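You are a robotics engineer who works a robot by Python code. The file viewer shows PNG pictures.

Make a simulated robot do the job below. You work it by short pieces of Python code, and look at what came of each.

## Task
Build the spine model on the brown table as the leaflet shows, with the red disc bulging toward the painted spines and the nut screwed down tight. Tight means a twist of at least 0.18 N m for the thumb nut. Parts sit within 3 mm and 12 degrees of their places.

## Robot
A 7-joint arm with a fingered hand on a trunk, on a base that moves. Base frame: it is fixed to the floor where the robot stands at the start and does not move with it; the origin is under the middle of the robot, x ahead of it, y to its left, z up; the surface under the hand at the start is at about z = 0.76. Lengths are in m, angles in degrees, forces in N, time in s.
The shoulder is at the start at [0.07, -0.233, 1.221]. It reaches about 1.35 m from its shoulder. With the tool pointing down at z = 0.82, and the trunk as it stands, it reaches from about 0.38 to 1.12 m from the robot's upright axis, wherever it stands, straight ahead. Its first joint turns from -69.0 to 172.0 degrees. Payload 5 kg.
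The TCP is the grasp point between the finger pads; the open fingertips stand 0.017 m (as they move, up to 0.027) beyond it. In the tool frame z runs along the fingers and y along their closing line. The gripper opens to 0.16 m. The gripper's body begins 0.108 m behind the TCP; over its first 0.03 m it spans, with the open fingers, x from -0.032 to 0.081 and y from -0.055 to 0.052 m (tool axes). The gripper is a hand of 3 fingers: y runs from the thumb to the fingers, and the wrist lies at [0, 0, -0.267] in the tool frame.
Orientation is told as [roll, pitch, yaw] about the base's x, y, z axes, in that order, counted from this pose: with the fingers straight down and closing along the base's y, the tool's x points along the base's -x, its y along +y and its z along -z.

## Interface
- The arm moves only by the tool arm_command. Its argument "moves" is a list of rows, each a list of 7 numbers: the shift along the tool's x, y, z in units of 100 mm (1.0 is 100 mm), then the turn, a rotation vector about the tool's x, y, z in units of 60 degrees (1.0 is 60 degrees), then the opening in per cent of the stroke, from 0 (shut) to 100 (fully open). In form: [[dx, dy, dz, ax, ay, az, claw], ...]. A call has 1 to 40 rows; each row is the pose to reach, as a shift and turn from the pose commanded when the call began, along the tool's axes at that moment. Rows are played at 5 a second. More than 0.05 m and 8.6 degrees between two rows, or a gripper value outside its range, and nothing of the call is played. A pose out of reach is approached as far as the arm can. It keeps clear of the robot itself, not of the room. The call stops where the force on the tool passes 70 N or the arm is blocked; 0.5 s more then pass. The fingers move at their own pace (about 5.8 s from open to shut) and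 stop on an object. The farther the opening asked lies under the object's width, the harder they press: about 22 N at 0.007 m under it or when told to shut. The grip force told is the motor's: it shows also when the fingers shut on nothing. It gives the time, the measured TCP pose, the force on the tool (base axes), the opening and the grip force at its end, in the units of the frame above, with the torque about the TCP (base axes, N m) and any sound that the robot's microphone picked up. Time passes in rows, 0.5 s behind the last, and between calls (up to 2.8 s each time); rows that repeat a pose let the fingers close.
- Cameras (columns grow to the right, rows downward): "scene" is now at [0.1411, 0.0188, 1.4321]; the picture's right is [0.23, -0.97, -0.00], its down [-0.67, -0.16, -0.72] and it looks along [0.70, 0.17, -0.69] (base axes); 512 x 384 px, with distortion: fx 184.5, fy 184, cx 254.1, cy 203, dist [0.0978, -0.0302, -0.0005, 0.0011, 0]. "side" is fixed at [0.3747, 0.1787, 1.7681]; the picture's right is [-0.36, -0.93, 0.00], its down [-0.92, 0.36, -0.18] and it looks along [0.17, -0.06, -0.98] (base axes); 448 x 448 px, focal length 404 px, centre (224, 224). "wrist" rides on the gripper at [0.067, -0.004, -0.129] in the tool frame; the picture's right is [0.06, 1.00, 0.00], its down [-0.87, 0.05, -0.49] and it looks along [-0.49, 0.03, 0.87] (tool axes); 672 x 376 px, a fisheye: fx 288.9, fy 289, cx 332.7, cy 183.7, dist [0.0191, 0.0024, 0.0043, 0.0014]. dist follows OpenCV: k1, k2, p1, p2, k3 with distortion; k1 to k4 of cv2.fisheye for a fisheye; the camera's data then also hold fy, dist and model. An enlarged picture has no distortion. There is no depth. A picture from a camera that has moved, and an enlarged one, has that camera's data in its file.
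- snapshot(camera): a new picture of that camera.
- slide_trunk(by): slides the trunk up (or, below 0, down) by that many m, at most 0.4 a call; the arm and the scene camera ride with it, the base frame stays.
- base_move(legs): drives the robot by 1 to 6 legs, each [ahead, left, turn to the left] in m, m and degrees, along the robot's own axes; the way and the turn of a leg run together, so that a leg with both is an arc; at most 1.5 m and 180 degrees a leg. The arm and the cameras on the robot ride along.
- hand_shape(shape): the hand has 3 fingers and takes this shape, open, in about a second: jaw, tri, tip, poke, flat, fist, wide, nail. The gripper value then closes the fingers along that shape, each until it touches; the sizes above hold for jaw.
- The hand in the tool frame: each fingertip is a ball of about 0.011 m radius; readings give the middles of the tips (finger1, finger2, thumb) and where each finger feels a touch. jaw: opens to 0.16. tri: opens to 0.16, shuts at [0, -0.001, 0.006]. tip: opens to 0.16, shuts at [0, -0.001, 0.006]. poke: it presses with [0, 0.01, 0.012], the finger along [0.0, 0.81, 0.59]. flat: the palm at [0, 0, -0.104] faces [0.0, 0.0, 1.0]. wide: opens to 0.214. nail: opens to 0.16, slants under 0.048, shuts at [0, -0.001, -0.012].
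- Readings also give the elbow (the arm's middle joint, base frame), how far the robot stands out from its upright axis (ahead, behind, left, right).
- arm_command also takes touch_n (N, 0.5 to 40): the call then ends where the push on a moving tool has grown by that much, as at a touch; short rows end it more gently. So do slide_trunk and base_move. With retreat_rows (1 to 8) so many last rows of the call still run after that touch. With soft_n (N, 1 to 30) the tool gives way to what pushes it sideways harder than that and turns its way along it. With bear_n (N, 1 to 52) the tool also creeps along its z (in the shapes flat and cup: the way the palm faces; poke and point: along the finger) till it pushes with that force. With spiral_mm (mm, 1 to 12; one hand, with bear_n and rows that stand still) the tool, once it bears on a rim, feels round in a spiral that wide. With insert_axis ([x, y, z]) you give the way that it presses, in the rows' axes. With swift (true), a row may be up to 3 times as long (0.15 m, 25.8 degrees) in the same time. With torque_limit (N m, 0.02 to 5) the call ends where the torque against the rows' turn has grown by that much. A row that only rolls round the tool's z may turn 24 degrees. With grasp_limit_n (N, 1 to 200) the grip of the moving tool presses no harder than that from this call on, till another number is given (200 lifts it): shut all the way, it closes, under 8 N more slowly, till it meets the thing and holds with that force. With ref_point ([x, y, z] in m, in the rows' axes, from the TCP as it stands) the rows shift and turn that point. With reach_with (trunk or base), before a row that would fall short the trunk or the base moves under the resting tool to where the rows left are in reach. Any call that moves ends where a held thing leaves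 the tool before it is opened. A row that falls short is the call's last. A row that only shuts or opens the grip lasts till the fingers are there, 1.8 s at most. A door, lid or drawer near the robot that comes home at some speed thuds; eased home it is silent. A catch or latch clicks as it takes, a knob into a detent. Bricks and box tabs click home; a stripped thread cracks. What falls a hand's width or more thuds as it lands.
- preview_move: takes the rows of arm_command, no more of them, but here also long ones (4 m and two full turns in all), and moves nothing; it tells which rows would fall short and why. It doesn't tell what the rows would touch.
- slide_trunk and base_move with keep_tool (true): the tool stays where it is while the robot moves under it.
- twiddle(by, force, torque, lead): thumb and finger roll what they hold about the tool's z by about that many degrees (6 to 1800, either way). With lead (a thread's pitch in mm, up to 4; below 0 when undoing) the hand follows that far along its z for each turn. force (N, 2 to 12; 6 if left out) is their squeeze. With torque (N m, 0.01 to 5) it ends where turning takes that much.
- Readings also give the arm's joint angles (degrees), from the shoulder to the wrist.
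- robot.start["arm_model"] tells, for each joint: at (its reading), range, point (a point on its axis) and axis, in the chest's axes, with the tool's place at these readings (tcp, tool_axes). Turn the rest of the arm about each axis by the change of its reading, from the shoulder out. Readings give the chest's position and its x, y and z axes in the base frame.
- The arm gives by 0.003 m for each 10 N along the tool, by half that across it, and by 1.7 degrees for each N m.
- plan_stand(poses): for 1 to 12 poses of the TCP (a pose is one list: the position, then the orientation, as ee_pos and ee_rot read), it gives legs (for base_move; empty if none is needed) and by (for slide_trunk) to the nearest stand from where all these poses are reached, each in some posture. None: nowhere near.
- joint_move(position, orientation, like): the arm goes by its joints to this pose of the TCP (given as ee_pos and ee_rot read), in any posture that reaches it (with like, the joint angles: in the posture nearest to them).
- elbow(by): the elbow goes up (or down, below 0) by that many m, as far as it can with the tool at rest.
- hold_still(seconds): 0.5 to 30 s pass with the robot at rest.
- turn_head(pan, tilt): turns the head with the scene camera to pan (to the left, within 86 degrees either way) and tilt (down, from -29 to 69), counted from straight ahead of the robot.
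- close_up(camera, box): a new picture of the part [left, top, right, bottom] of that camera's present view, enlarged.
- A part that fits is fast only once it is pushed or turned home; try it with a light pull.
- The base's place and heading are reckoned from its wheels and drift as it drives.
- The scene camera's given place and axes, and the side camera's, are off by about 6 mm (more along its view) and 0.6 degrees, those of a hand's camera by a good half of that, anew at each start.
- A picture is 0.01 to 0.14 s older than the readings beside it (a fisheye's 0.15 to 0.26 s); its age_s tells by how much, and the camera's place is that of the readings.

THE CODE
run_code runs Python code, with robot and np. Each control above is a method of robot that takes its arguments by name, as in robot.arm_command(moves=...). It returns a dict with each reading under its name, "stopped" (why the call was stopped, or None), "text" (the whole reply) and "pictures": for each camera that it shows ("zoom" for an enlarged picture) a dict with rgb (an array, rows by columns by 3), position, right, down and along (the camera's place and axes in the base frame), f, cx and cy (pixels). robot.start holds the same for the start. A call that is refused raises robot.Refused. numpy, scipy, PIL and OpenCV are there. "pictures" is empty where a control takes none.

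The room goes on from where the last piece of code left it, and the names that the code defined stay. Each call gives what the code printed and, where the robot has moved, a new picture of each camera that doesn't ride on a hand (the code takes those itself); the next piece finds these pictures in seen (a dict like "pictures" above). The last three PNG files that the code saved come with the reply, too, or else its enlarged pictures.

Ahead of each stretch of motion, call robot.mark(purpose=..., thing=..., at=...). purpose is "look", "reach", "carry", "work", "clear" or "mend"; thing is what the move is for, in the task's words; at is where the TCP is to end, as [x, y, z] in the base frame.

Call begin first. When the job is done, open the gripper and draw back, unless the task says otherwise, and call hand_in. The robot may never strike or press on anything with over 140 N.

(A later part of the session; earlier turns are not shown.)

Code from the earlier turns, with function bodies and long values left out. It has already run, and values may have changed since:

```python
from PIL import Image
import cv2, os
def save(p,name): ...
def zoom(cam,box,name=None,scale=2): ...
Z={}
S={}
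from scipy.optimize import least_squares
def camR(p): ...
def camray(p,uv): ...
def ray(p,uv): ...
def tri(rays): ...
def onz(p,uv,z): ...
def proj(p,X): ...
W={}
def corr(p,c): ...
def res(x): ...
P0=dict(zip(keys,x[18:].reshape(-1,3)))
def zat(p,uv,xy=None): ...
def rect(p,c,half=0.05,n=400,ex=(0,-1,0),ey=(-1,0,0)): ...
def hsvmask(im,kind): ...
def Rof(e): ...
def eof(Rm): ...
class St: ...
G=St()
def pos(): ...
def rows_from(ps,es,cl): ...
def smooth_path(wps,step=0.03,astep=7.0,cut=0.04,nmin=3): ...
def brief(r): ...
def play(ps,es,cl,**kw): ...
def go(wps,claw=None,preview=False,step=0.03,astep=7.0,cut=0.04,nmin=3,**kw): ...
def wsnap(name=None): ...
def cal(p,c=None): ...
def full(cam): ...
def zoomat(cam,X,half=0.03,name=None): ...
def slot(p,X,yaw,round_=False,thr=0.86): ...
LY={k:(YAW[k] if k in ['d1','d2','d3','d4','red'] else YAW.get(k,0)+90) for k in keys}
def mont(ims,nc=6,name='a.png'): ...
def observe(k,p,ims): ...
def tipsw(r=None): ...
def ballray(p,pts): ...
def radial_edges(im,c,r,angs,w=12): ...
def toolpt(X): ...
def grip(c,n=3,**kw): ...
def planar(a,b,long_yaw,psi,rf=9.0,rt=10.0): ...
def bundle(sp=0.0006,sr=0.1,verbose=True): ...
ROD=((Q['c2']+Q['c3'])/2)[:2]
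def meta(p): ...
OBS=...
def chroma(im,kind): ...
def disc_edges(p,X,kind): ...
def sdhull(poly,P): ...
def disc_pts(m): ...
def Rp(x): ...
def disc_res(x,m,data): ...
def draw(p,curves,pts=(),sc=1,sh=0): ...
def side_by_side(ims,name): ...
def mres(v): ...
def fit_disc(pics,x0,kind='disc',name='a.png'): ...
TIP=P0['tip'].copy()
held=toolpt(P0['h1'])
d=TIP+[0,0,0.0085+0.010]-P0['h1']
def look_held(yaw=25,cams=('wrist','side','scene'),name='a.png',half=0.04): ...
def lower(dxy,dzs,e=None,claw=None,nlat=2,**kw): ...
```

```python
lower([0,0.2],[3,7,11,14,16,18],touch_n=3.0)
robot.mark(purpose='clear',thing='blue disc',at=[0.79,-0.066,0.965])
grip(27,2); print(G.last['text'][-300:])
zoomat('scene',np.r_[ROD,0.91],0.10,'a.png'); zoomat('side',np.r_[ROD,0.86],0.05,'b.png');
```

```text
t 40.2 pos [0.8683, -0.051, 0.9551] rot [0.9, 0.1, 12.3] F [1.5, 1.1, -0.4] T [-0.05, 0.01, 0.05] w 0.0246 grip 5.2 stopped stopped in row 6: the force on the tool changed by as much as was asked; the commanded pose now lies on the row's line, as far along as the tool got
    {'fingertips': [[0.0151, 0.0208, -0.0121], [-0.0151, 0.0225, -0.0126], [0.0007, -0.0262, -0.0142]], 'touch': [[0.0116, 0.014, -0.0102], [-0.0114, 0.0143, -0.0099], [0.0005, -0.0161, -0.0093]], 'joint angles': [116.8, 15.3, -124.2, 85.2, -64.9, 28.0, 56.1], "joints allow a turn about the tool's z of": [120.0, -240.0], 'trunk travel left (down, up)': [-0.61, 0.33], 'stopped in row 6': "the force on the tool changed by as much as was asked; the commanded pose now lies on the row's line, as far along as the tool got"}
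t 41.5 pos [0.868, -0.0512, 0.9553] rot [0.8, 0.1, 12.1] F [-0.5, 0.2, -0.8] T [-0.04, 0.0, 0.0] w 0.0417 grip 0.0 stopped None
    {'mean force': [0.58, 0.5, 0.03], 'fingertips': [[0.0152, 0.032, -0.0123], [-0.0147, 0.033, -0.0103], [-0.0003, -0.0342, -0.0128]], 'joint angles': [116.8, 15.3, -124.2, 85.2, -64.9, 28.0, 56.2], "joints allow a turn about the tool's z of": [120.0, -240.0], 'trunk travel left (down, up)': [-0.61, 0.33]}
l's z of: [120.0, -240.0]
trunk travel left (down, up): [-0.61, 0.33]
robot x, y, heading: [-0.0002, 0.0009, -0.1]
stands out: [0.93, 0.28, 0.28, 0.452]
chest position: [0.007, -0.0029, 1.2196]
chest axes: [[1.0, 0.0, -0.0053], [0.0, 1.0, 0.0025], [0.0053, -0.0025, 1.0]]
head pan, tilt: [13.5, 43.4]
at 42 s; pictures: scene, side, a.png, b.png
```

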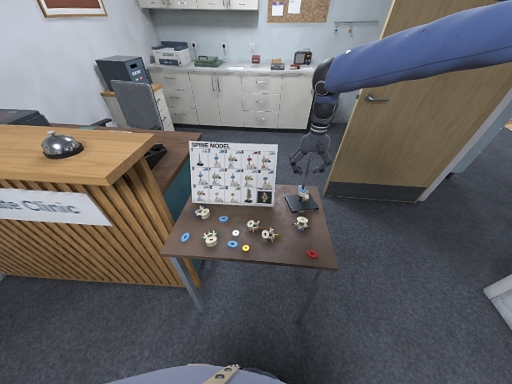

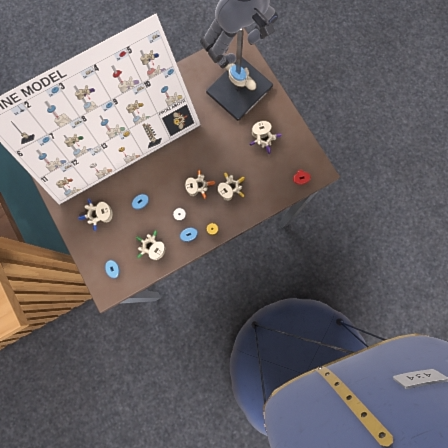

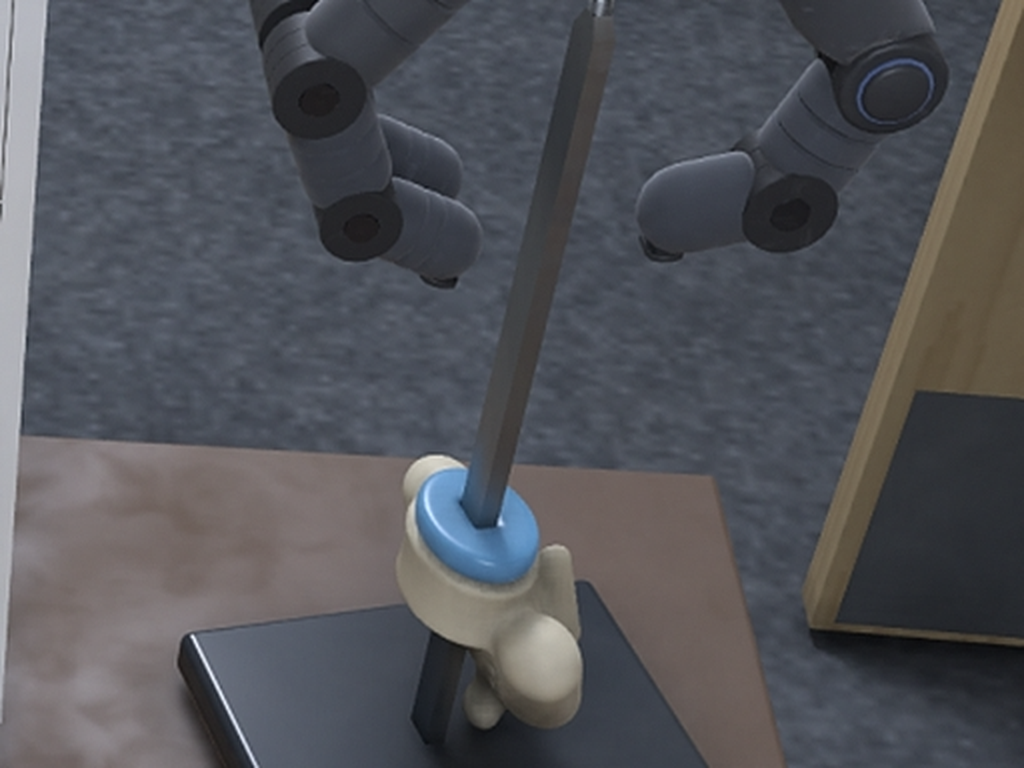

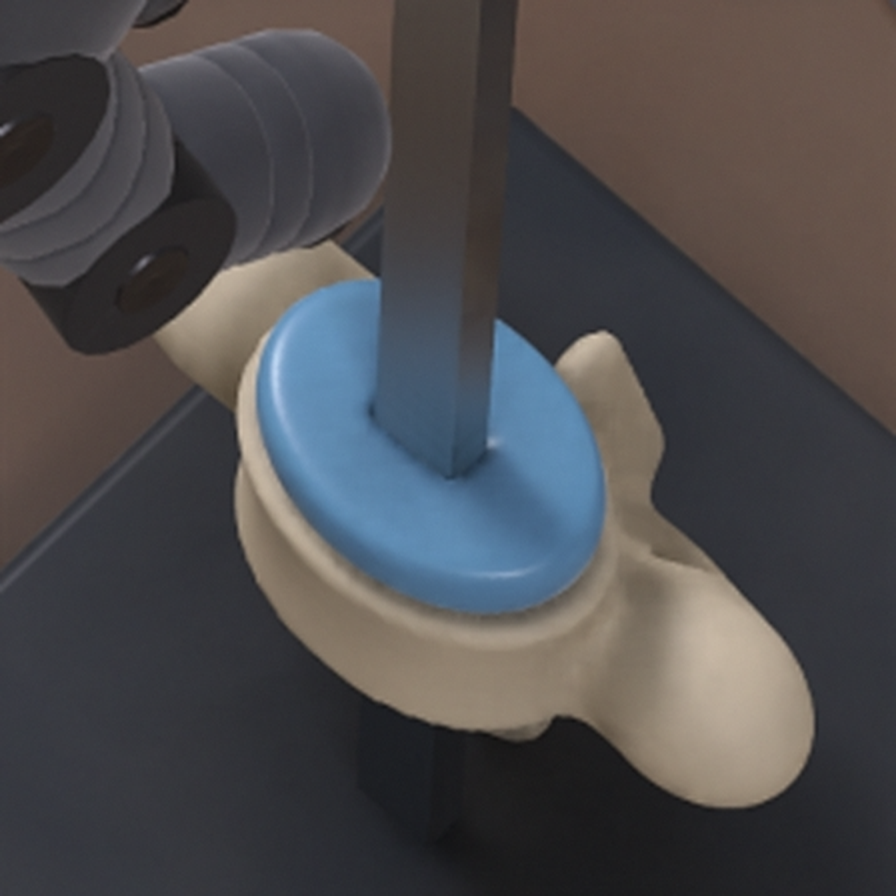

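```python
POST={'purple':177.2,'blue':83.2,'green':35.6,'yellow':-73.2,'orange':-86.9}
def local(k,X):
    a=np.radians(POST[k]); d=(X-P0[k])*1000; return np.round([d[0]*np.cos(a)+d[1]*np.sin(a),-d[0]*np.sin(a)+d[1]*np.cos(a),d[2]],1)
for k,L in {'purple':[((100,320),(130,190),(548,293)),((374,237),(400,252),(145,246)),((178,308),(199,188),(418,262)),((319,264),(338,222),(207,238))],
 'yellow':[((1067-896,110),(1294-1024,90),(153,808-672)),((1231-896,313),(1325-1024,303),(337,1290-672)),((1124-896,137),(1322-1024,117),(145,948-672))],
 'blue':[((1046-896,552-448),(1296-1024,486-384),(526,1495-1344)),((1100-896,825-448),(1167-1024,650-384),(348,1928-1344))]}.items():
    for a,b,c in L:
        X,e_=tri([ray(cal(Z[k]),a),ray(cal(S[k]),b),ray(cal(W[k]),c)]); print(k,local(k,X),e_)
AB={'purple':(25.2,17.7),'blue':(24.2,17.1),'green':(23.2,16.4),'yellow':(22.2,15.7),'orange':(21.2,15.1)}
for k in AB:
    for ph in (0,6,10):
        off,wd=planar(*AB[k],90,-ph,10.5,11.8); print(k,ph,np.round(off*1000,1),round(wd*1000,1))
def locate(k,cams=('side','scene'),X0=None):
    out=[];ims=[]; X0=P0[k] if X0 is None else X0
    for cam in cams:
        z=zoomat(cam,X0)
        if z is None: continue
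        X,yw,sz_,im=slot(cal(z),X0,LY[k]); ims.append(im)
        print(k,cam,None if X is None else (X,np.round((X-X0)[:2]*1000,1),round(yw,1),np.round(sz_,1))); out.append(X)
    return out,ims
o,ims=locate('purple'); mont(ims,2)
```

```text
purple [ 29.8 -40.2  -9.4] [0.43, 0.63, 0.36]
purple [32.2 39.3 -5.9] [0.32, 0.71, 1.02]
purple [ 37.9 -21.8   6.2] [1.21, 1.37, 0.97]
purple [38.5 18.8  6.8] [0.91, 0.39, 0.63]
yellow [ 10.2 -10.4  70. ] [27.04, 12.35, 18.97]
yellow [ 46.5  11.9 -87.8] [33.85, 7.58, 30.16]
yellow [24.1 -5.3 42.3] [14.3, 5.68, 10.38]
blue [-8.8 18.6 76.5] [31.81, 16.39, 24.14]
blue [ 59.2 -11.1 -68.9] [35.07, 14.31, 41.02]
purple 0 [-0.   2.5] 44.9
purple 6 [-1.2  2.4] 44.6
purple 10 [-2.   2.3] 44.2
blue 0 [-0.   2.6] 42.7
blue 6 [-1.1  2.5] 42.5
blue 10 [-1.8  2.4] 42.2
green 0 [-0.   2.7] 40.6
green 6 [-1.1  2.6] 40.4
green 10 [-1.8  2.5] 40.0
yellow 0 [-0.   2.7] 38.4
yellow 6 [-1.   2.7] 38.2
yellow 10 [-1.7  2.6] 37.9
orange 0 [-0.   2.8] 36.3
orange 6 [-0.9  2.7] 36.2
orange 10 [-1.5  2.6] 35.9
purple side (array([ 0.7402, -0.0673,  0.7863]), array([-0.1,  0.1]), np.float64(267.2), array([14. ,  7.6]))
purple scene (array([ 0.7404, -0.0675,  0.7863]), array([ 0.1, -0.1]), np.float64(267.1), array([14.1,  7.8]))
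at 42 s; pictures: a.png
```

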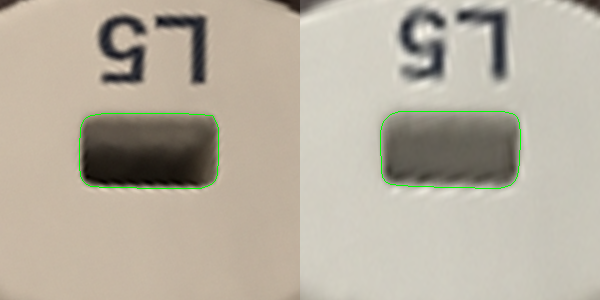

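```python
def shape(s):
    G.last=robot.hand_shape(shape=s); G.claw=100; brief(G.last)
k='purple'; psi=-12.0; e=[1.5,0,psi]
off,wd=planar(*AB[k],LY[k],psi,10.5,11.8); gp=P0[k]-Rof(e)@np.r_[off,0.0]; print(off,gp)
go([(pos()+[-0.02,-0.004,0.012],[1,0,11]),([0.785,-0.067,0.965],[1.5,0,0])],35)
robot.mark(purpose='reach',thing='purple vertebra L5',at=[float(v) for v in gp])
shape('jaw')
go([(gp+[0,0,0.11],e),(gp+[0,0,0.035],e)],36.5,nmin=16,cut=0.06)
def pregrasp_look(k,X0=None,half=0.06):
    X0=P0[k] if X0 is None else X0
    wz=zoomat('wrist',(X0+pos())/2,half); sz=zoomat('scene',(X0+pos())/2,0.07)
    X,yw,sz_,im=slot(cal(wz),X0,LY[k])
    if X is not None: print('wrist sees',X,np.round((X-X0)*1000,1),round(yw,1),np.round(sz_,1),'tool',toolpt(X))
    side_by_side([wz['rgb'],cv2.resize(sz['rgb'],None,fx=1.5,fy=1.5,interpolation=cv2.INTER_CUBIC)],'a.png'); return X,yw,wz,sz
X,yw,wz,sz=pregrasp_look(k)
```

```text
[-0.0018  0.0024] [ 0.7381 -0.0693  0.7863]
t 43.1 pos [0.7853, -0.0662, 0.9641] rot [1.2, -0.2, 0.1] F [0.0, -0.3, -1.1] T [0.01, -0.03, 0.0] w 0.0555 grip 0.2 stopped None
    {'fingertips': [[0.0148, 0.0376, -0.0065], [-0.0152, 0.0378, -0.0059], [-0.0003, -0.04, -0.0068]], 'joint angles': [118.3, 22.1, -119.7, 99.5, -66.6, 22.5, 75.3], "joints allow a turn about the tool's z of": [100.0, -260.0], 'trunk travel left (down, up)': [-0.61, 0.33]}
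t 44.0 pos [0.7856, -0.0662, 0.964] rot [1.2, -0.1, 0.2] F [0.7, -0.2, 0.3] T [0.02, -0.02, 0.0] w 0.1578 grip 0.1 stopped None
    {'fingertips': [[0.0148, 0.0868, 0.0065], [-0.0161, 0.0872, 0.0067], [0.0005, -0.0897, 0.0058]], 'joint angles': [118.3, 22.1, -119.7, 99.4, -66.6, 22.7, 75.2], 'trunk travel left (down, up)': [-0.61, 0.33]}
t 47.6 pos [0.7376, -0.0688, 0.8246] rot [1.6, 0.0, -12.3] F [0.9, 0.2, -0.2] T [0.03, 0.02, 0.0] w 0.058 grip 0.2 stopped None
    {'fingertips': [[0.0153, 0.0397, 0.0065], [-0.0148, 0.0393, 0.0061], [-0.0001, -0.0408, 0.0054]], 'joint angles': [108.5, 24.0, -121.0, 105.8, -61.9, 9.8, 91.9], "joints allow a turn about the tool's z of": [80.0, -270.0], 'trunk travel left (down, up)': [-0.61, 0.33]}
wrist sees [ 0.739  -0.0682  0.7863] [-1.3 -0.8  0. ] 266.9 [13.7  7.7] tool [-0.0013 -0.0002  0.0383]
at 48 s; pictures: scene, side, a.png
```

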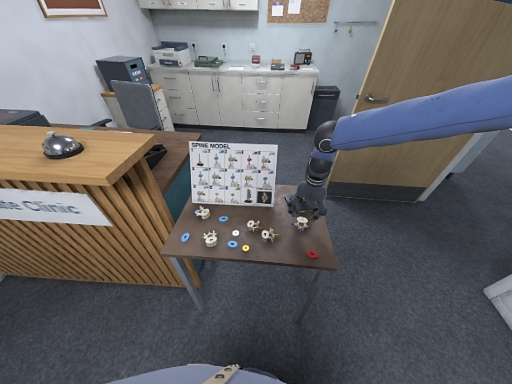

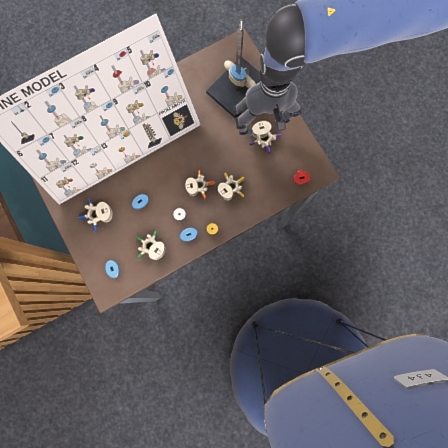

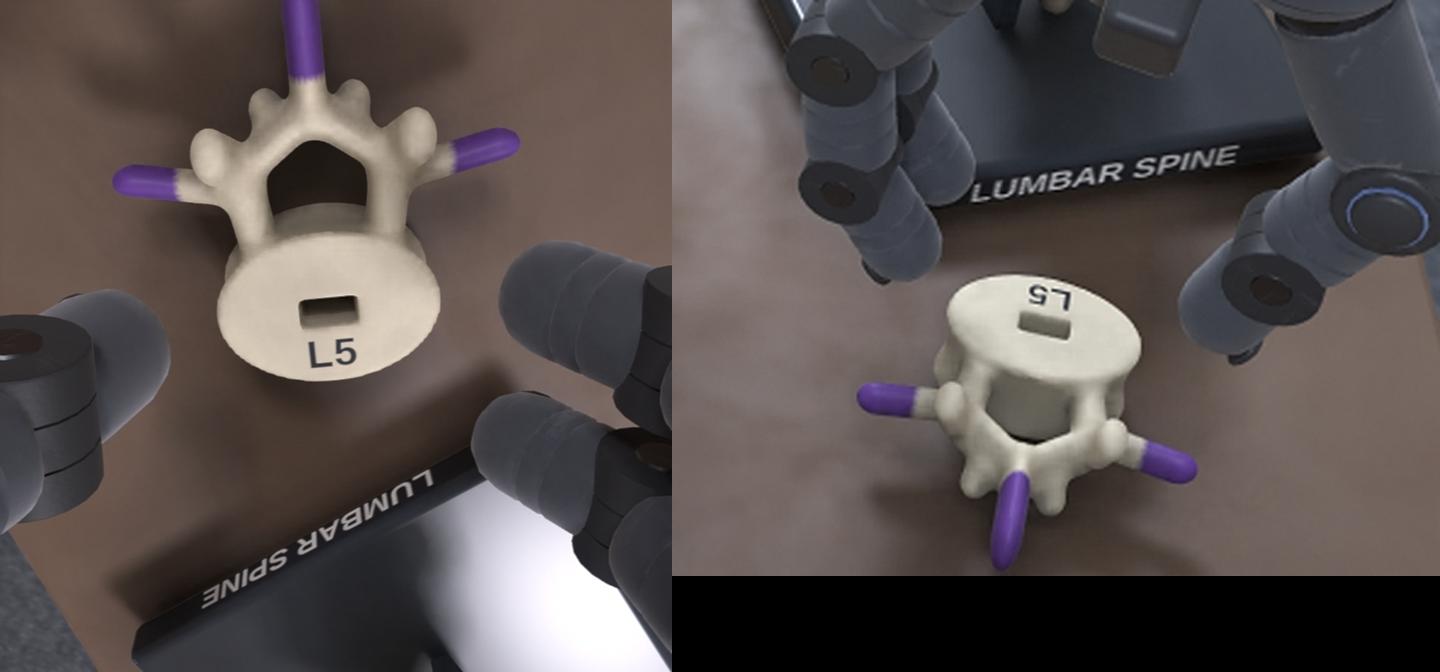

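```python
OBS.append((k,meta(wz),proj(cal(wz),X)[0]))
def descend_to(X,off,z,e=None,**kw):
    e=G.e if e is None else e
    gp=X-Rof(e)@np.r_[off,0.0]; d=(gp-pos())*1000; D=(pos()[2]-z)*1000
    n=int(np.ceil(D/5)); return lower(d[:2],list(np.linspace(0,D,n+1)[1:]),e,**kw)
r=descend_to(X,off,0.7860,touch_n=3)
if not r['stopped']: grip(0,2,grasp_limit_n=10)
X,yw,wz,sz=pregrasp_look(k)
```

```text
t 49.9 pos [0.7348, -0.0716, 0.7844] rot [1.6, 0.0, -12.3] F [0.1, 0.9, 0.1] T [0.01, 0.02, 0.0] w 0.058 grip 0.0 stopped None
    {'fingertips': [[0.0153, 0.0397, 0.0065], [-0.0148, 0.0393, 0.0061], [-0.0001, -0.0408, 0.0054]], 'joint angles': [105.8, 23.6, -122.4, 104.9, -60.0, 7.2, 91.5], "joints allow a turn about the tool's z of": [80.0, -270.0], 'trunk travel left (down, up)': [-0.61, 0.33]}
t 51.7 pos [0.7348, -0.0715, 0.7846] rot [1.6, 0.0, -12.3] F [0.2, -0.8, 0.6] T [0.0, -0.01, 0.0] w 0.039 grip 7.1 stopped None
    {'mean force': [0.17, 0.2, 0.29], 'fingertips': [[0.0157, 0.0281, 0.0057], [-0.0153, 0.0324, 0.006], [-0.0008, -0.0308, 0.0055]], 'touch': [[0.0114, 0.0209, 0.0064], [-0.0118, 0.0244, 0.0063], [-0.0028, -0.0215, 0.0055]], 'joint angles': [105.9, 23.6, -122.4, 105.0, -60.0, 7.2, 91.5], "joints allow a turn about the tool's z of": [80.0, -270.0], 'trunk travel left (down, up)': [-0.61, 0.33]}
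wrist sees [ 0.7406 -0.0679  0.7863] [ 0.3 -0.5  0. ] 267.9 [13.6  7.7] tool [-0.0049  0.0048 -0.0016]
at 52 s; pictures: scene, side, a.png
```

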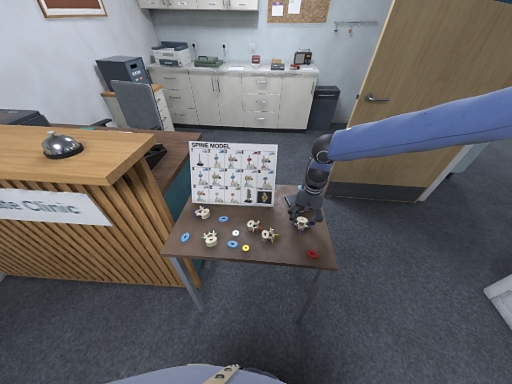

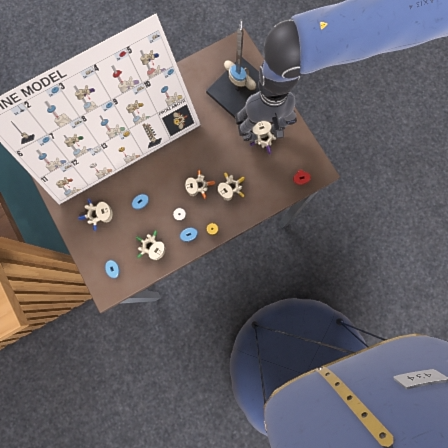

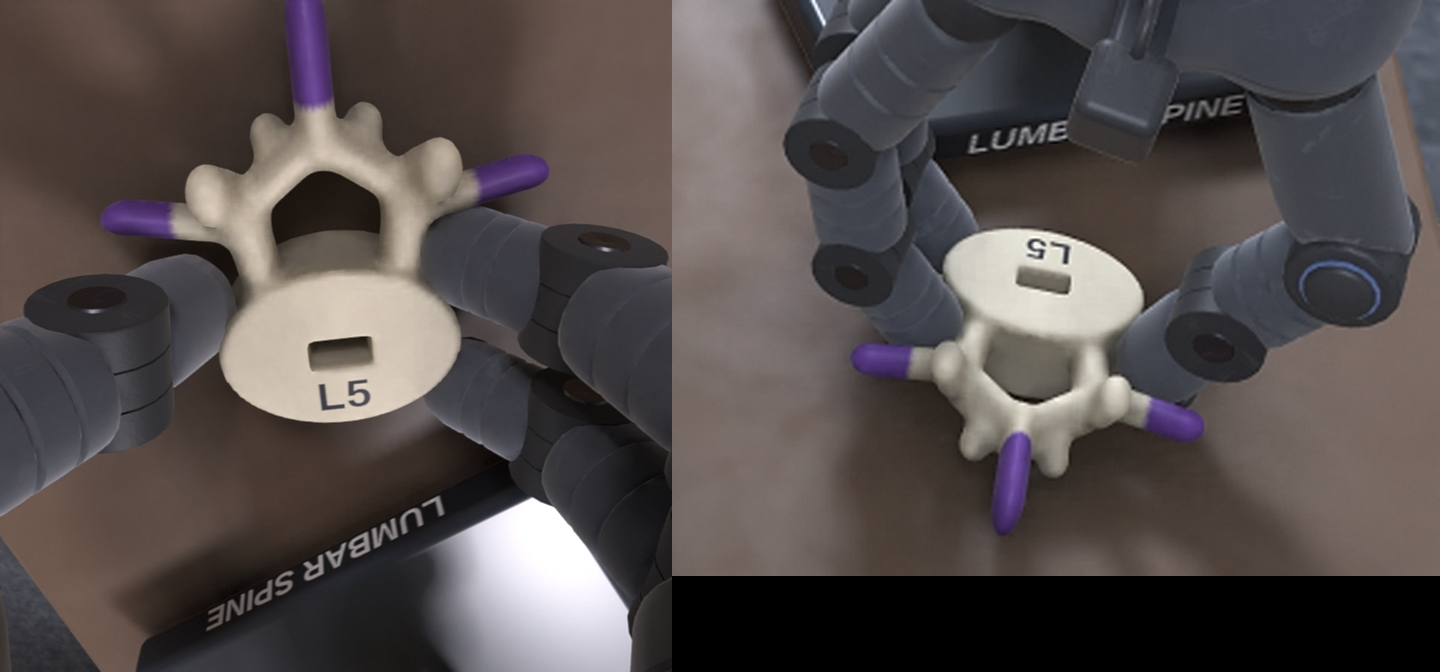

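```python
held=toolpt(X); grasp_pics={'w':wz,'s':sz,'z':zoomat('side',X,0.07),'X':X,'yw':yw}
rel=yw-90-G.e[2]   # posterior heading minus hand yaw
psi2=(-65-rel+180)%360-180; e2=[1.5,0,psi2]; print(psi2)
hover=TIP+[0,0,0.026+0.012]-Rof(e2)@held
robot.mark(purpose='carry',thing='purple vertebra L5',at=[float(hover[0]),float(hover[1]),0.955])
p0=pos()
wps=[(p0+[0,0,0.08],G.e),([0.765,-0.065,hover[2]+0.025],[1.5,0,psi2-25]),(hover+[0,0,0.025],e2),(hover,e2)]
go(wps,0,preview=True)
go(wps,0)
X,rays,pics=look_held(half=0.06)
```

```text
105.08401494592277
22 every row is in reach
fingertips at the last pose, as now bent (base frame): [[0.851, -0.073, 1.085], [0.839, -0.045, 1.085], [0.904, -0.043, 1.085]]
t 56.6 pos [0.8728, -0.0513, 1.089] rot [1.5, 0.0, 105.0] F [-0.7, 0.5, -1.0] T [-0.02, 0.0, 0.02] w 0.0391 grip 7.3 stopped None
    {'fingertips': [[0.0158, 0.0271, 0.0063], [-0.0153, 0.0324, 0.006], [0.0, -0.0319, 0.0048]], 'touch': [[0.0116, 0.0203, 0.0056], [-0.011, 0.0241, 0.0057], [-0.0033, -0.0229, 0.0051]], 'joint angles': [127.5, 10.9, -129.6, 80.7, -66.7, 41.9, -40.2], "joints allow a turn about the tool's z of": [220.0, -140.0], 'trunk travel left (down, up)': [-0.61, 0.33]}
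wrist slot - tip (mm) [ 0.31  2.49 36.6 ] yaw 25.7 [13.3  7. ]
side slot - tip (mm) [ 1.78  2.58 36.6 ] yaw 23.3 [13.4  7.5]
scene none
tri - tip [ 0.8   2.51 37.4 ] [0.5, 0.5] tool [-0.0068  0.0041 -0.0024]
at 57 s; pictures: scene, side, a.png
```

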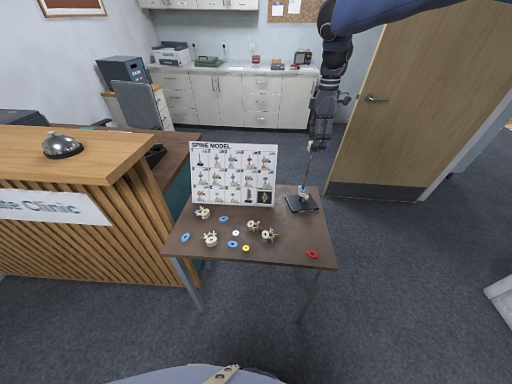

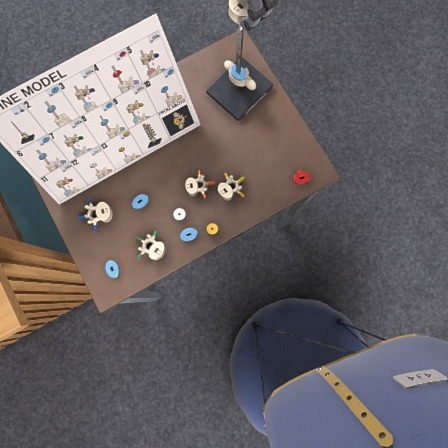

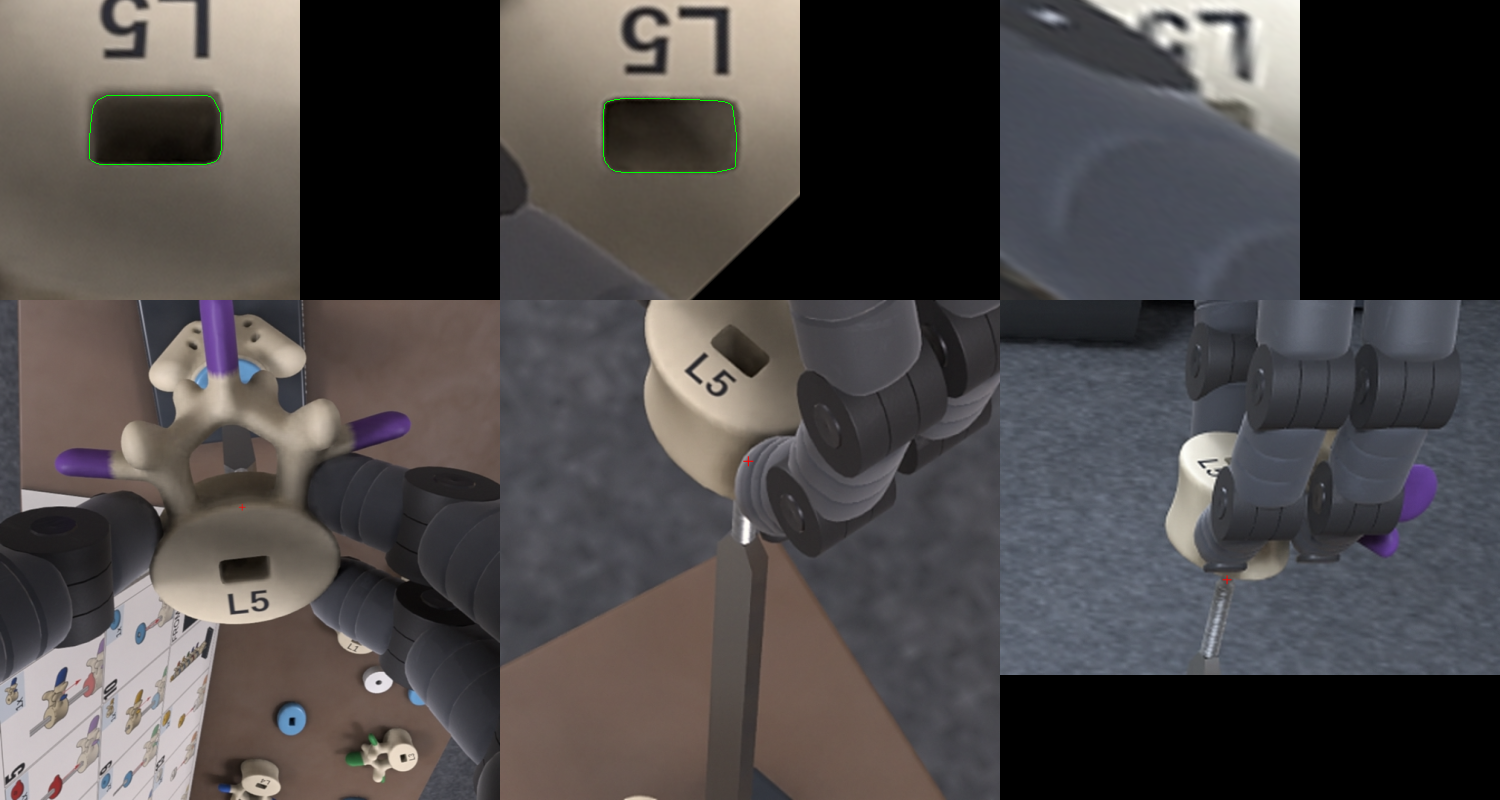

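```python
def same_view(a,b):
    s=a['f']/b['f']; M=np.array([[s,0,a['cx']-0.5-s*(b['cx']-0.5)],[0,s,a['cy']-0.5-s*(b['cy']-0.5)]])
    return cv2.warpAffine(b['rgb'],M,a['rgb'].shape[1::-1],flags=cv2.INTER_CUBIC)
def edge_overlay(a,b):
    B=same_view(a,b); E=cv2.Canny(cv2.GaussianBlur(a['rgb'],(0,0),1),30,70)>0; B=B.copy(); B[E]=(0,255,0); return B
def vcurves(k,n=120):
    a,b=AB[k]; t=np.linspace(0,2*np.pi,n,endpoint=False); E=np.c_[a*np.cos(t),b*np.sin(t)]
    u=np.linspace(-1,1,12); v=np.linspace(-1,1,6)
    Sl=np.vstack([np.c_[5.5*u,0*u+3.7],np.c_[0*v+6.75,-2.5*v],np.c_[-5.5*u,0*u-3.7],np.c_[0*v-6.75,2.5*v]])
    return [np.c_[E,np.full(n,-0.8)]/1000,np.c_[E,np.full(n,-25.0)]/1000,np.c_[Sl,np.zeros(len(Sl))]/1000]
def vover(p,k,x,sc=1): return draw(cal(p),[A@Rp(x).T+x[:3] for A in vcurves(k)],(),sc)
x0=np.r_[P0[k],0,0,LY[k]]
side_by_side([vover(Z[k],k,x0,1.3),vover(S[k],k,x0,1.5)],'b.png')
zs2=zoomat('side',X-[0,0,0.02],0.04); ss2=zoomat('scene',X-[0,0,0.02],0.04)
x=np.r_[TIP+np.array([1.4,2.7,37.0])/1000,0,0,25]
side_by_side([vover(zs2,k,x,1.6),vover(ss2,k,x,1.9)],'c.png')
Image.fromarray(edge_overlay(grasp_pics['w'],pics[0])).save('a.png')
```

```text
at 57 s; pictures: b.png, c.png, a.png
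```

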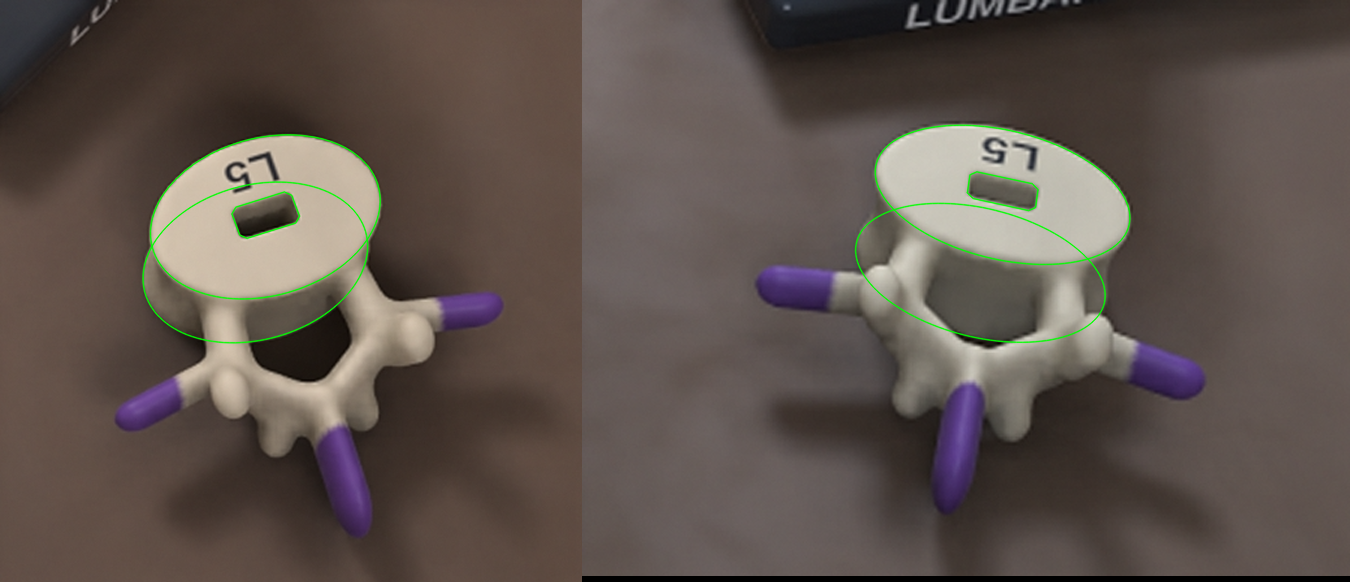

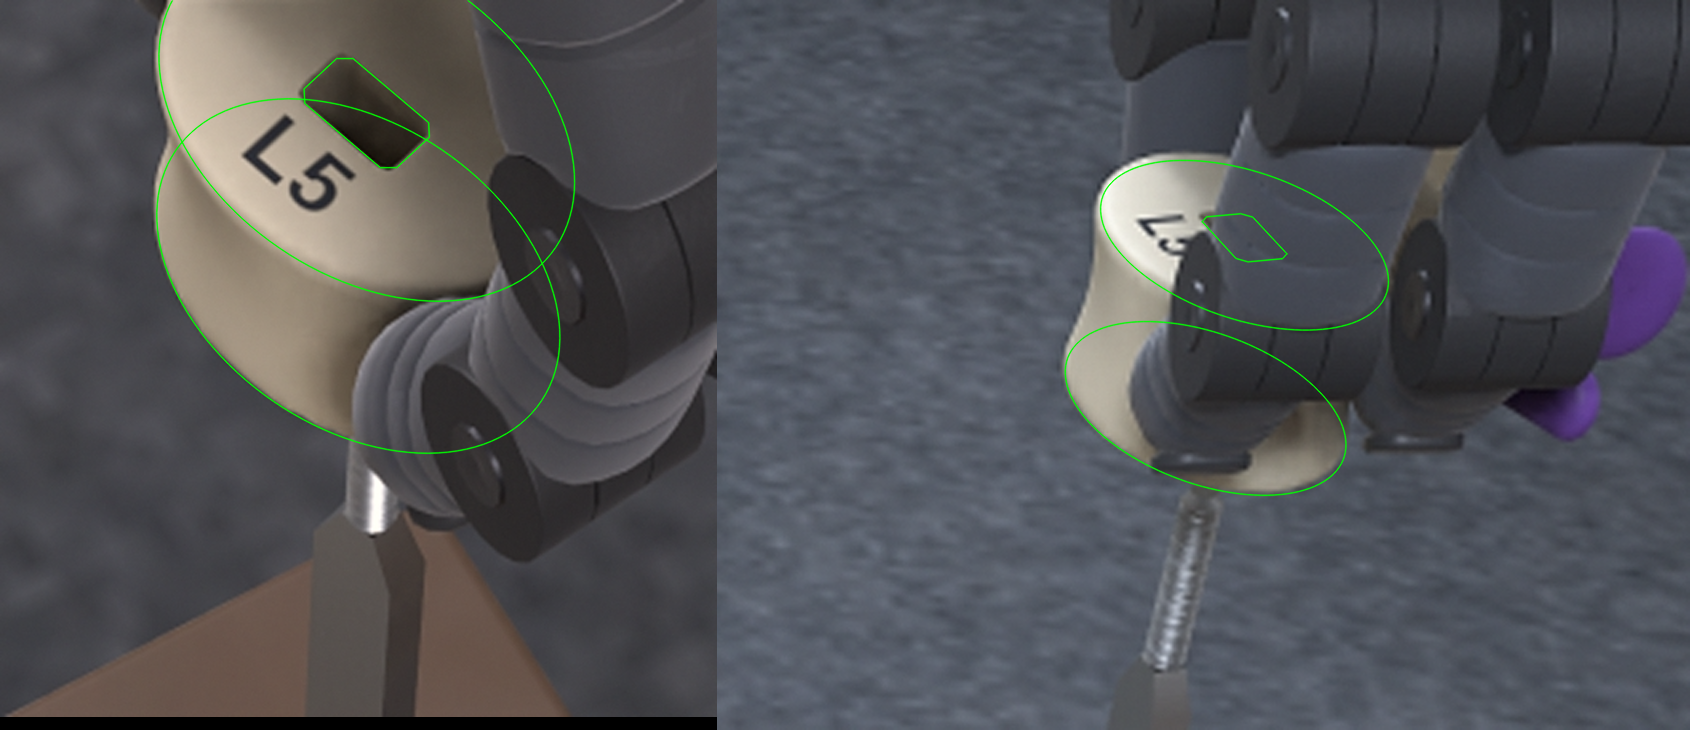

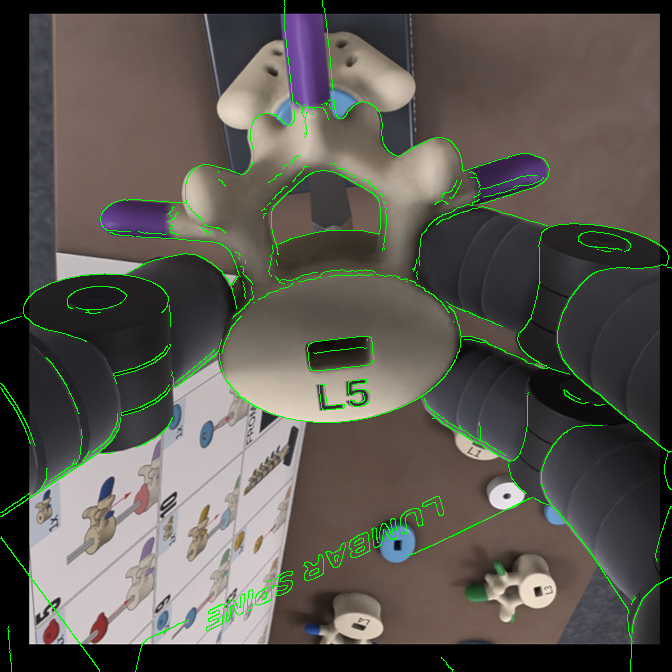

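```python
def edge_search(p,U,closed=True,w=6,gate=None,inward=1):
    T=np.roll(U,-1,0)-np.roll(U,1,0) if closed else np.gradient(U,axis=0)
    N=np.c_[T[:,1],-T[:,0]]/np.linalg.norm(T,axis=1)[:,None]
    if closed and np.mean(np.sum(N*(U-U.mean(0)),1))<0: N=-N
    f=cv2.GaussianBlur(p['rgb'].astype(np.float32),(0,0),0.8); t=np.arange(-w-4,w+4.01,0.25)
    q=(U[:,None]+N[:,None]*t[None,:,None]-0.5).astype(np.float32); v=cv2.remap(f,q[...,0],q[...,1],cv2.INTER_LINEAR)
    H,Wd=f.shape[:2]; ok=(q[...,0].min(1)>1)&(q[...,1].min(1)>1)&(q[...,0].max(1)<Wd-2)&(q[...,1].max(1)<H-2)
    if gate=='bone': d=(v[:,:-6,0]-v[:,6:,0])*inward
    else: d=np.linalg.norm(v[:,:-6]-v[:,6:],axis=2)
    d[:,:13]=0; d[:,-13:]=0; i=np.argmax(d,1)+3; ok&=d.max(1)>(9 if gate else 6); ar=np.arange(len(U))
    if gate=='bone':
        a=v[ar,np.clip(i-12*inward,0,len(t)-1)]; b=v[ar,np.clip(i+12*inward,0,len(t)-1)]
        ok&=(a[:,0]-a[:,2]>6)&(a[:,0]>70)
        if inward==1: ok&=(b[:,0]<0.8*a[:,0])&((b[:,0]-b[:,2]<5)|(p['cam']=='w')|(b[:,0]-b[:,1]>0.13*b[:,0]))
    return U+N*t[i][:,None],N,ok
def fit_vert(k,pics,x0,tilt_sig=1.0,name='a.png',curves=None,gate='bone'):
    cur=vcurves(k) if curves is None else curves; ps=[cal(p) for p in pics]; v0=np.r_[x0[:3]*1000,x0[3:6],0,0,0]; v=v0.copy()
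    def U(v,p,A): return proj(p,A@Rp(v).T+(v[:3]+(v[6:9] if p['cam']=='w' else 0))/1000)
    for wmm in (3.0,2.0,1.2,0.8):
        data=[]
        for p in ps:
            mm=np.dot(v[:3]/1000-p['position'],camR(p)[:,2])/p['f']*1000
            for j,A in enumerate(cur):
                E,N,ok=edge_search(p,U(v,p,A),w=max(2,round(wmm/mm)),gate=gate,inward=-1 if j==2 else 1)
                if ok.any(): data.append((p,A[ok],E[ok],N[ok],mm))
        f=lambda v:np.concatenate([np.sum((U(v,p,A)-E)*N,1)*mm/0.25 for p,A,E,N,mm in data]+[(v[3:5]-v0[3:5])/tilt_sig*2,(v[5:6]-v0[5:6])*2,v[6:9]/1.2*2])
        s=least_squares(f,v,loss='soft_l1' if wmm>1.5 else 'cauchy'); v=s.x
    ims=[]
    for p in ps:
        x=v[:3]/1000+(v[6:9]/1000 if p['cam']=='w' else 0)
        ims.append(draw(p,[A@Rp(v).T+x for A in cur],[d[2] for d in data if d[0] is p],520/p['rgb'].shape[0]))
    side_by_side(ims,name); x=np.r_[v[:3]/1000,v[3:6]]
    print('top - tip (mm)',np.round((x[:3]-TIP)*1000,2),'tilt',np.round(x[3:5],2),'yaw',round(x[5],2),'wrist shift',np.round(v[6:9],2)); return x
RODYAW=25.0
def rod_check(cam,z0,z1,ret=False):
    """sideways offset (mm) of the rod's flat part from where it is expected, in this camera"""
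    z=zoomat(cam,np.r_[TIP[:2],(z0+z1)/2],max(0.03,(z1-z0)*0.55)); p=cal(z); a=np.radians(RODYAW)
    ex=np.array([np.cos(a),np.sin(a),0]); ey=np.array([-np.sin(a),np.cos(a),0]); v=TIP-p['position']; lat=np.array([-v[1],v[0],0]); lat/=np.linalg.norm(lat)
    c=0.006*ex*np.sign(ex@lat)+0.003*ey*np.sign(ey@lat); zs=np.linspace(z0,z1,40); out=[]
    for sg in (1,-1):
        Pw=np.c_[np.tile(TIP[:2],(40,1)),zs]+sg*c; U0=proj(p,Pw); J=proj(p,Pw+lat*0.001)-U0
        E,N,ok=edge_search(p,U0,closed=False,w=round(2.2*np.linalg.norm(J[0])))
        out.append(np.median((np.sum((E-U0)*N,1)/np.sum(J*N,1))[ok]) if ok.sum()>5 else np.nan)
    print('rod',cam,np.round(out,2),'mean',np.round(np.mean(out),2),'along',np.round(lat[:2],2))
xv=fit_vert(k,[pics[0],zs2,ss2],np.r_[pos()+Rof(G.last['ee_rot'])@held,0,0,25])
rod_check('side',0.95,1.01); rod_check('scene',0.95,1.01)
```

```text
top - tip (mm) [ 1.25  3.16 37.7 ] tilt [-0.25 -1.01] yaw 24.68 wrist shift [-1.34  0.06 -1.6 ]
rod side [0.04 0.  ] mean 0.02 along [0.42 0.91]
rod scene [0.14 0.  ] mean 0.07 along [0.09 1.  ]
at 57 s; pictures: a.png
```

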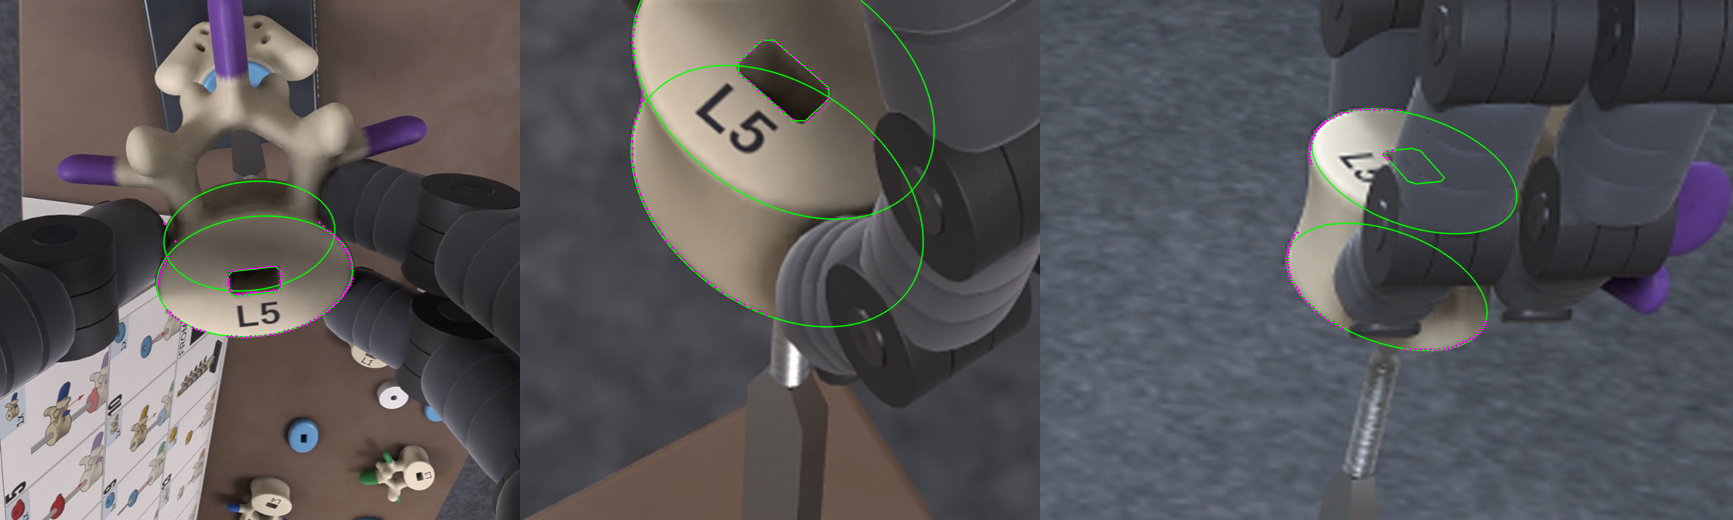

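```python
def measure_vert(k,guess=None,**kw):
    X0=pos()+Rof(G.last['ee_rot'])@held if guess is None else guess
    pics=[zoomat('wrist',X0,0.05),zoomat('side',X0-[0,0,0.018],0.04),zoomat('scene',X0-[0,0,0.018],0.04)]
    return fit_vert(k,[p for p in pics if p is not None],np.r_[X0,0,0,25],**kw)
lower([-1.35,-3.1],[2,4,6,7])
xv=measure_vert(k)
```

```text
t 57.7 pos [0.8729, -0.0555, 1.0827] rot [1.4, 0.0, 105.0] F [-0.4, 0.2, -0.1] T [0.03, 0.0, 0.01] w 0.0388 grip 6.8 stopped None
    {'fingertips': [[0.0158, 0.0271, 0.0063], [-0.0153, 0.0324, 0.006], [0.0, -0.0319, 0.0048]], 'touch': [[0.011, 0.0206, 0.006], [-0.0121, 0.024, 0.0048], [-0.0029, -0.0227, 0.0051]], 'joint angles': [127.2, 11.3, -129.5, 81.2, -66.4, 41.2, -39.9], "joints allow a turn about the tool's z of": [220.0, -140.0], 'trunk travel left (down, up)': [-0.61, 0.33]}
top - tip (mm) [ 1.81  0.27 30.17] tilt [-0.47 -1.08] yaw 24.78 wrist shift [-0.6  -0.98 -1.53]
at 58 s; pictures: scene, side, a.png
```

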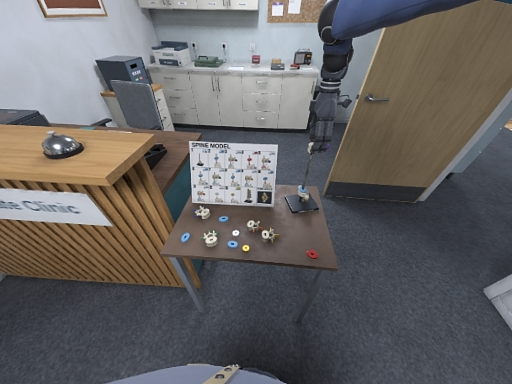

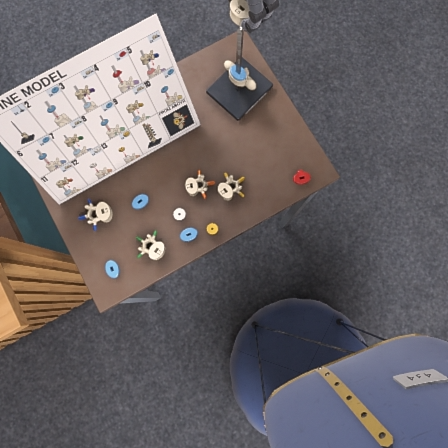

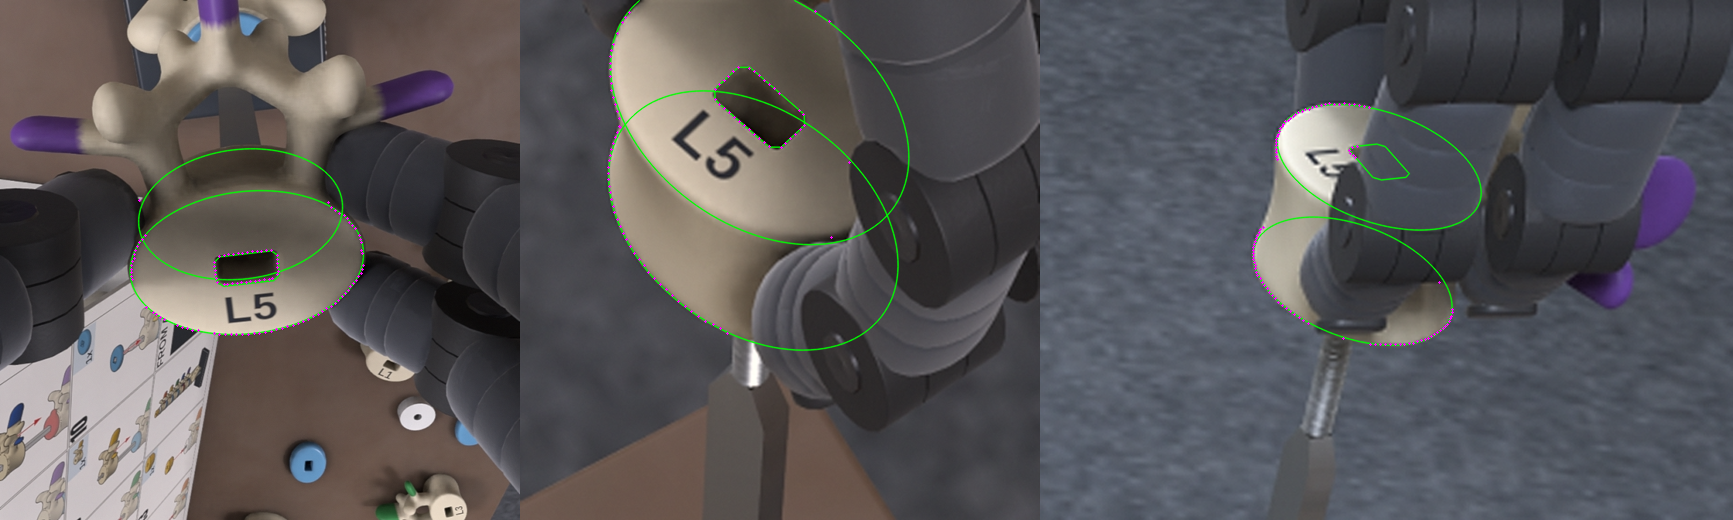

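```python
lower([-1.7,-0.1],[1.5,3,5,7,9,12,16,20,24,28],touch_n=2.0)
xv=measure_vert(k)
zoomat('wrist',xv[:3],0.02,'b.png');
```

```text
t 60.3 pos [0.8697, -0.0548, 1.055] rot [1.4, 0.0, 105.0] F [-0.5, -0.1, 0.4] T [-0.02, 0.0, 0.02] w 0.0388 grip 7.1 stopped None
    {'fingertips': [[0.0158, 0.0271, 0.0063], [-0.0153, 0.0324, 0.006], [0.0, -0.0319, 0.0048]], 'touch': [[0.0108, 0.0197, 0.0063], [-0.0109, 0.0243, 0.0054], [-0.0033, -0.0228, 0.0054]], 'joint angles': [125.4, 11.9, -129.1, 82.4, -65.4, 38.9, -38.6], "joints allow a turn about the tool's z of": [210.0, -140.0], 'trunk travel left (down, up)': [-0.61, 0.33]}
top - tip (mm) [-0.59  0.75  2.95] tilt [-0.57 -0.83] yaw 24.89 wrist shift [-0.33 -1.26 -2.3 ]
at 60 s; pictures: scene, side, a.png, b.png
```

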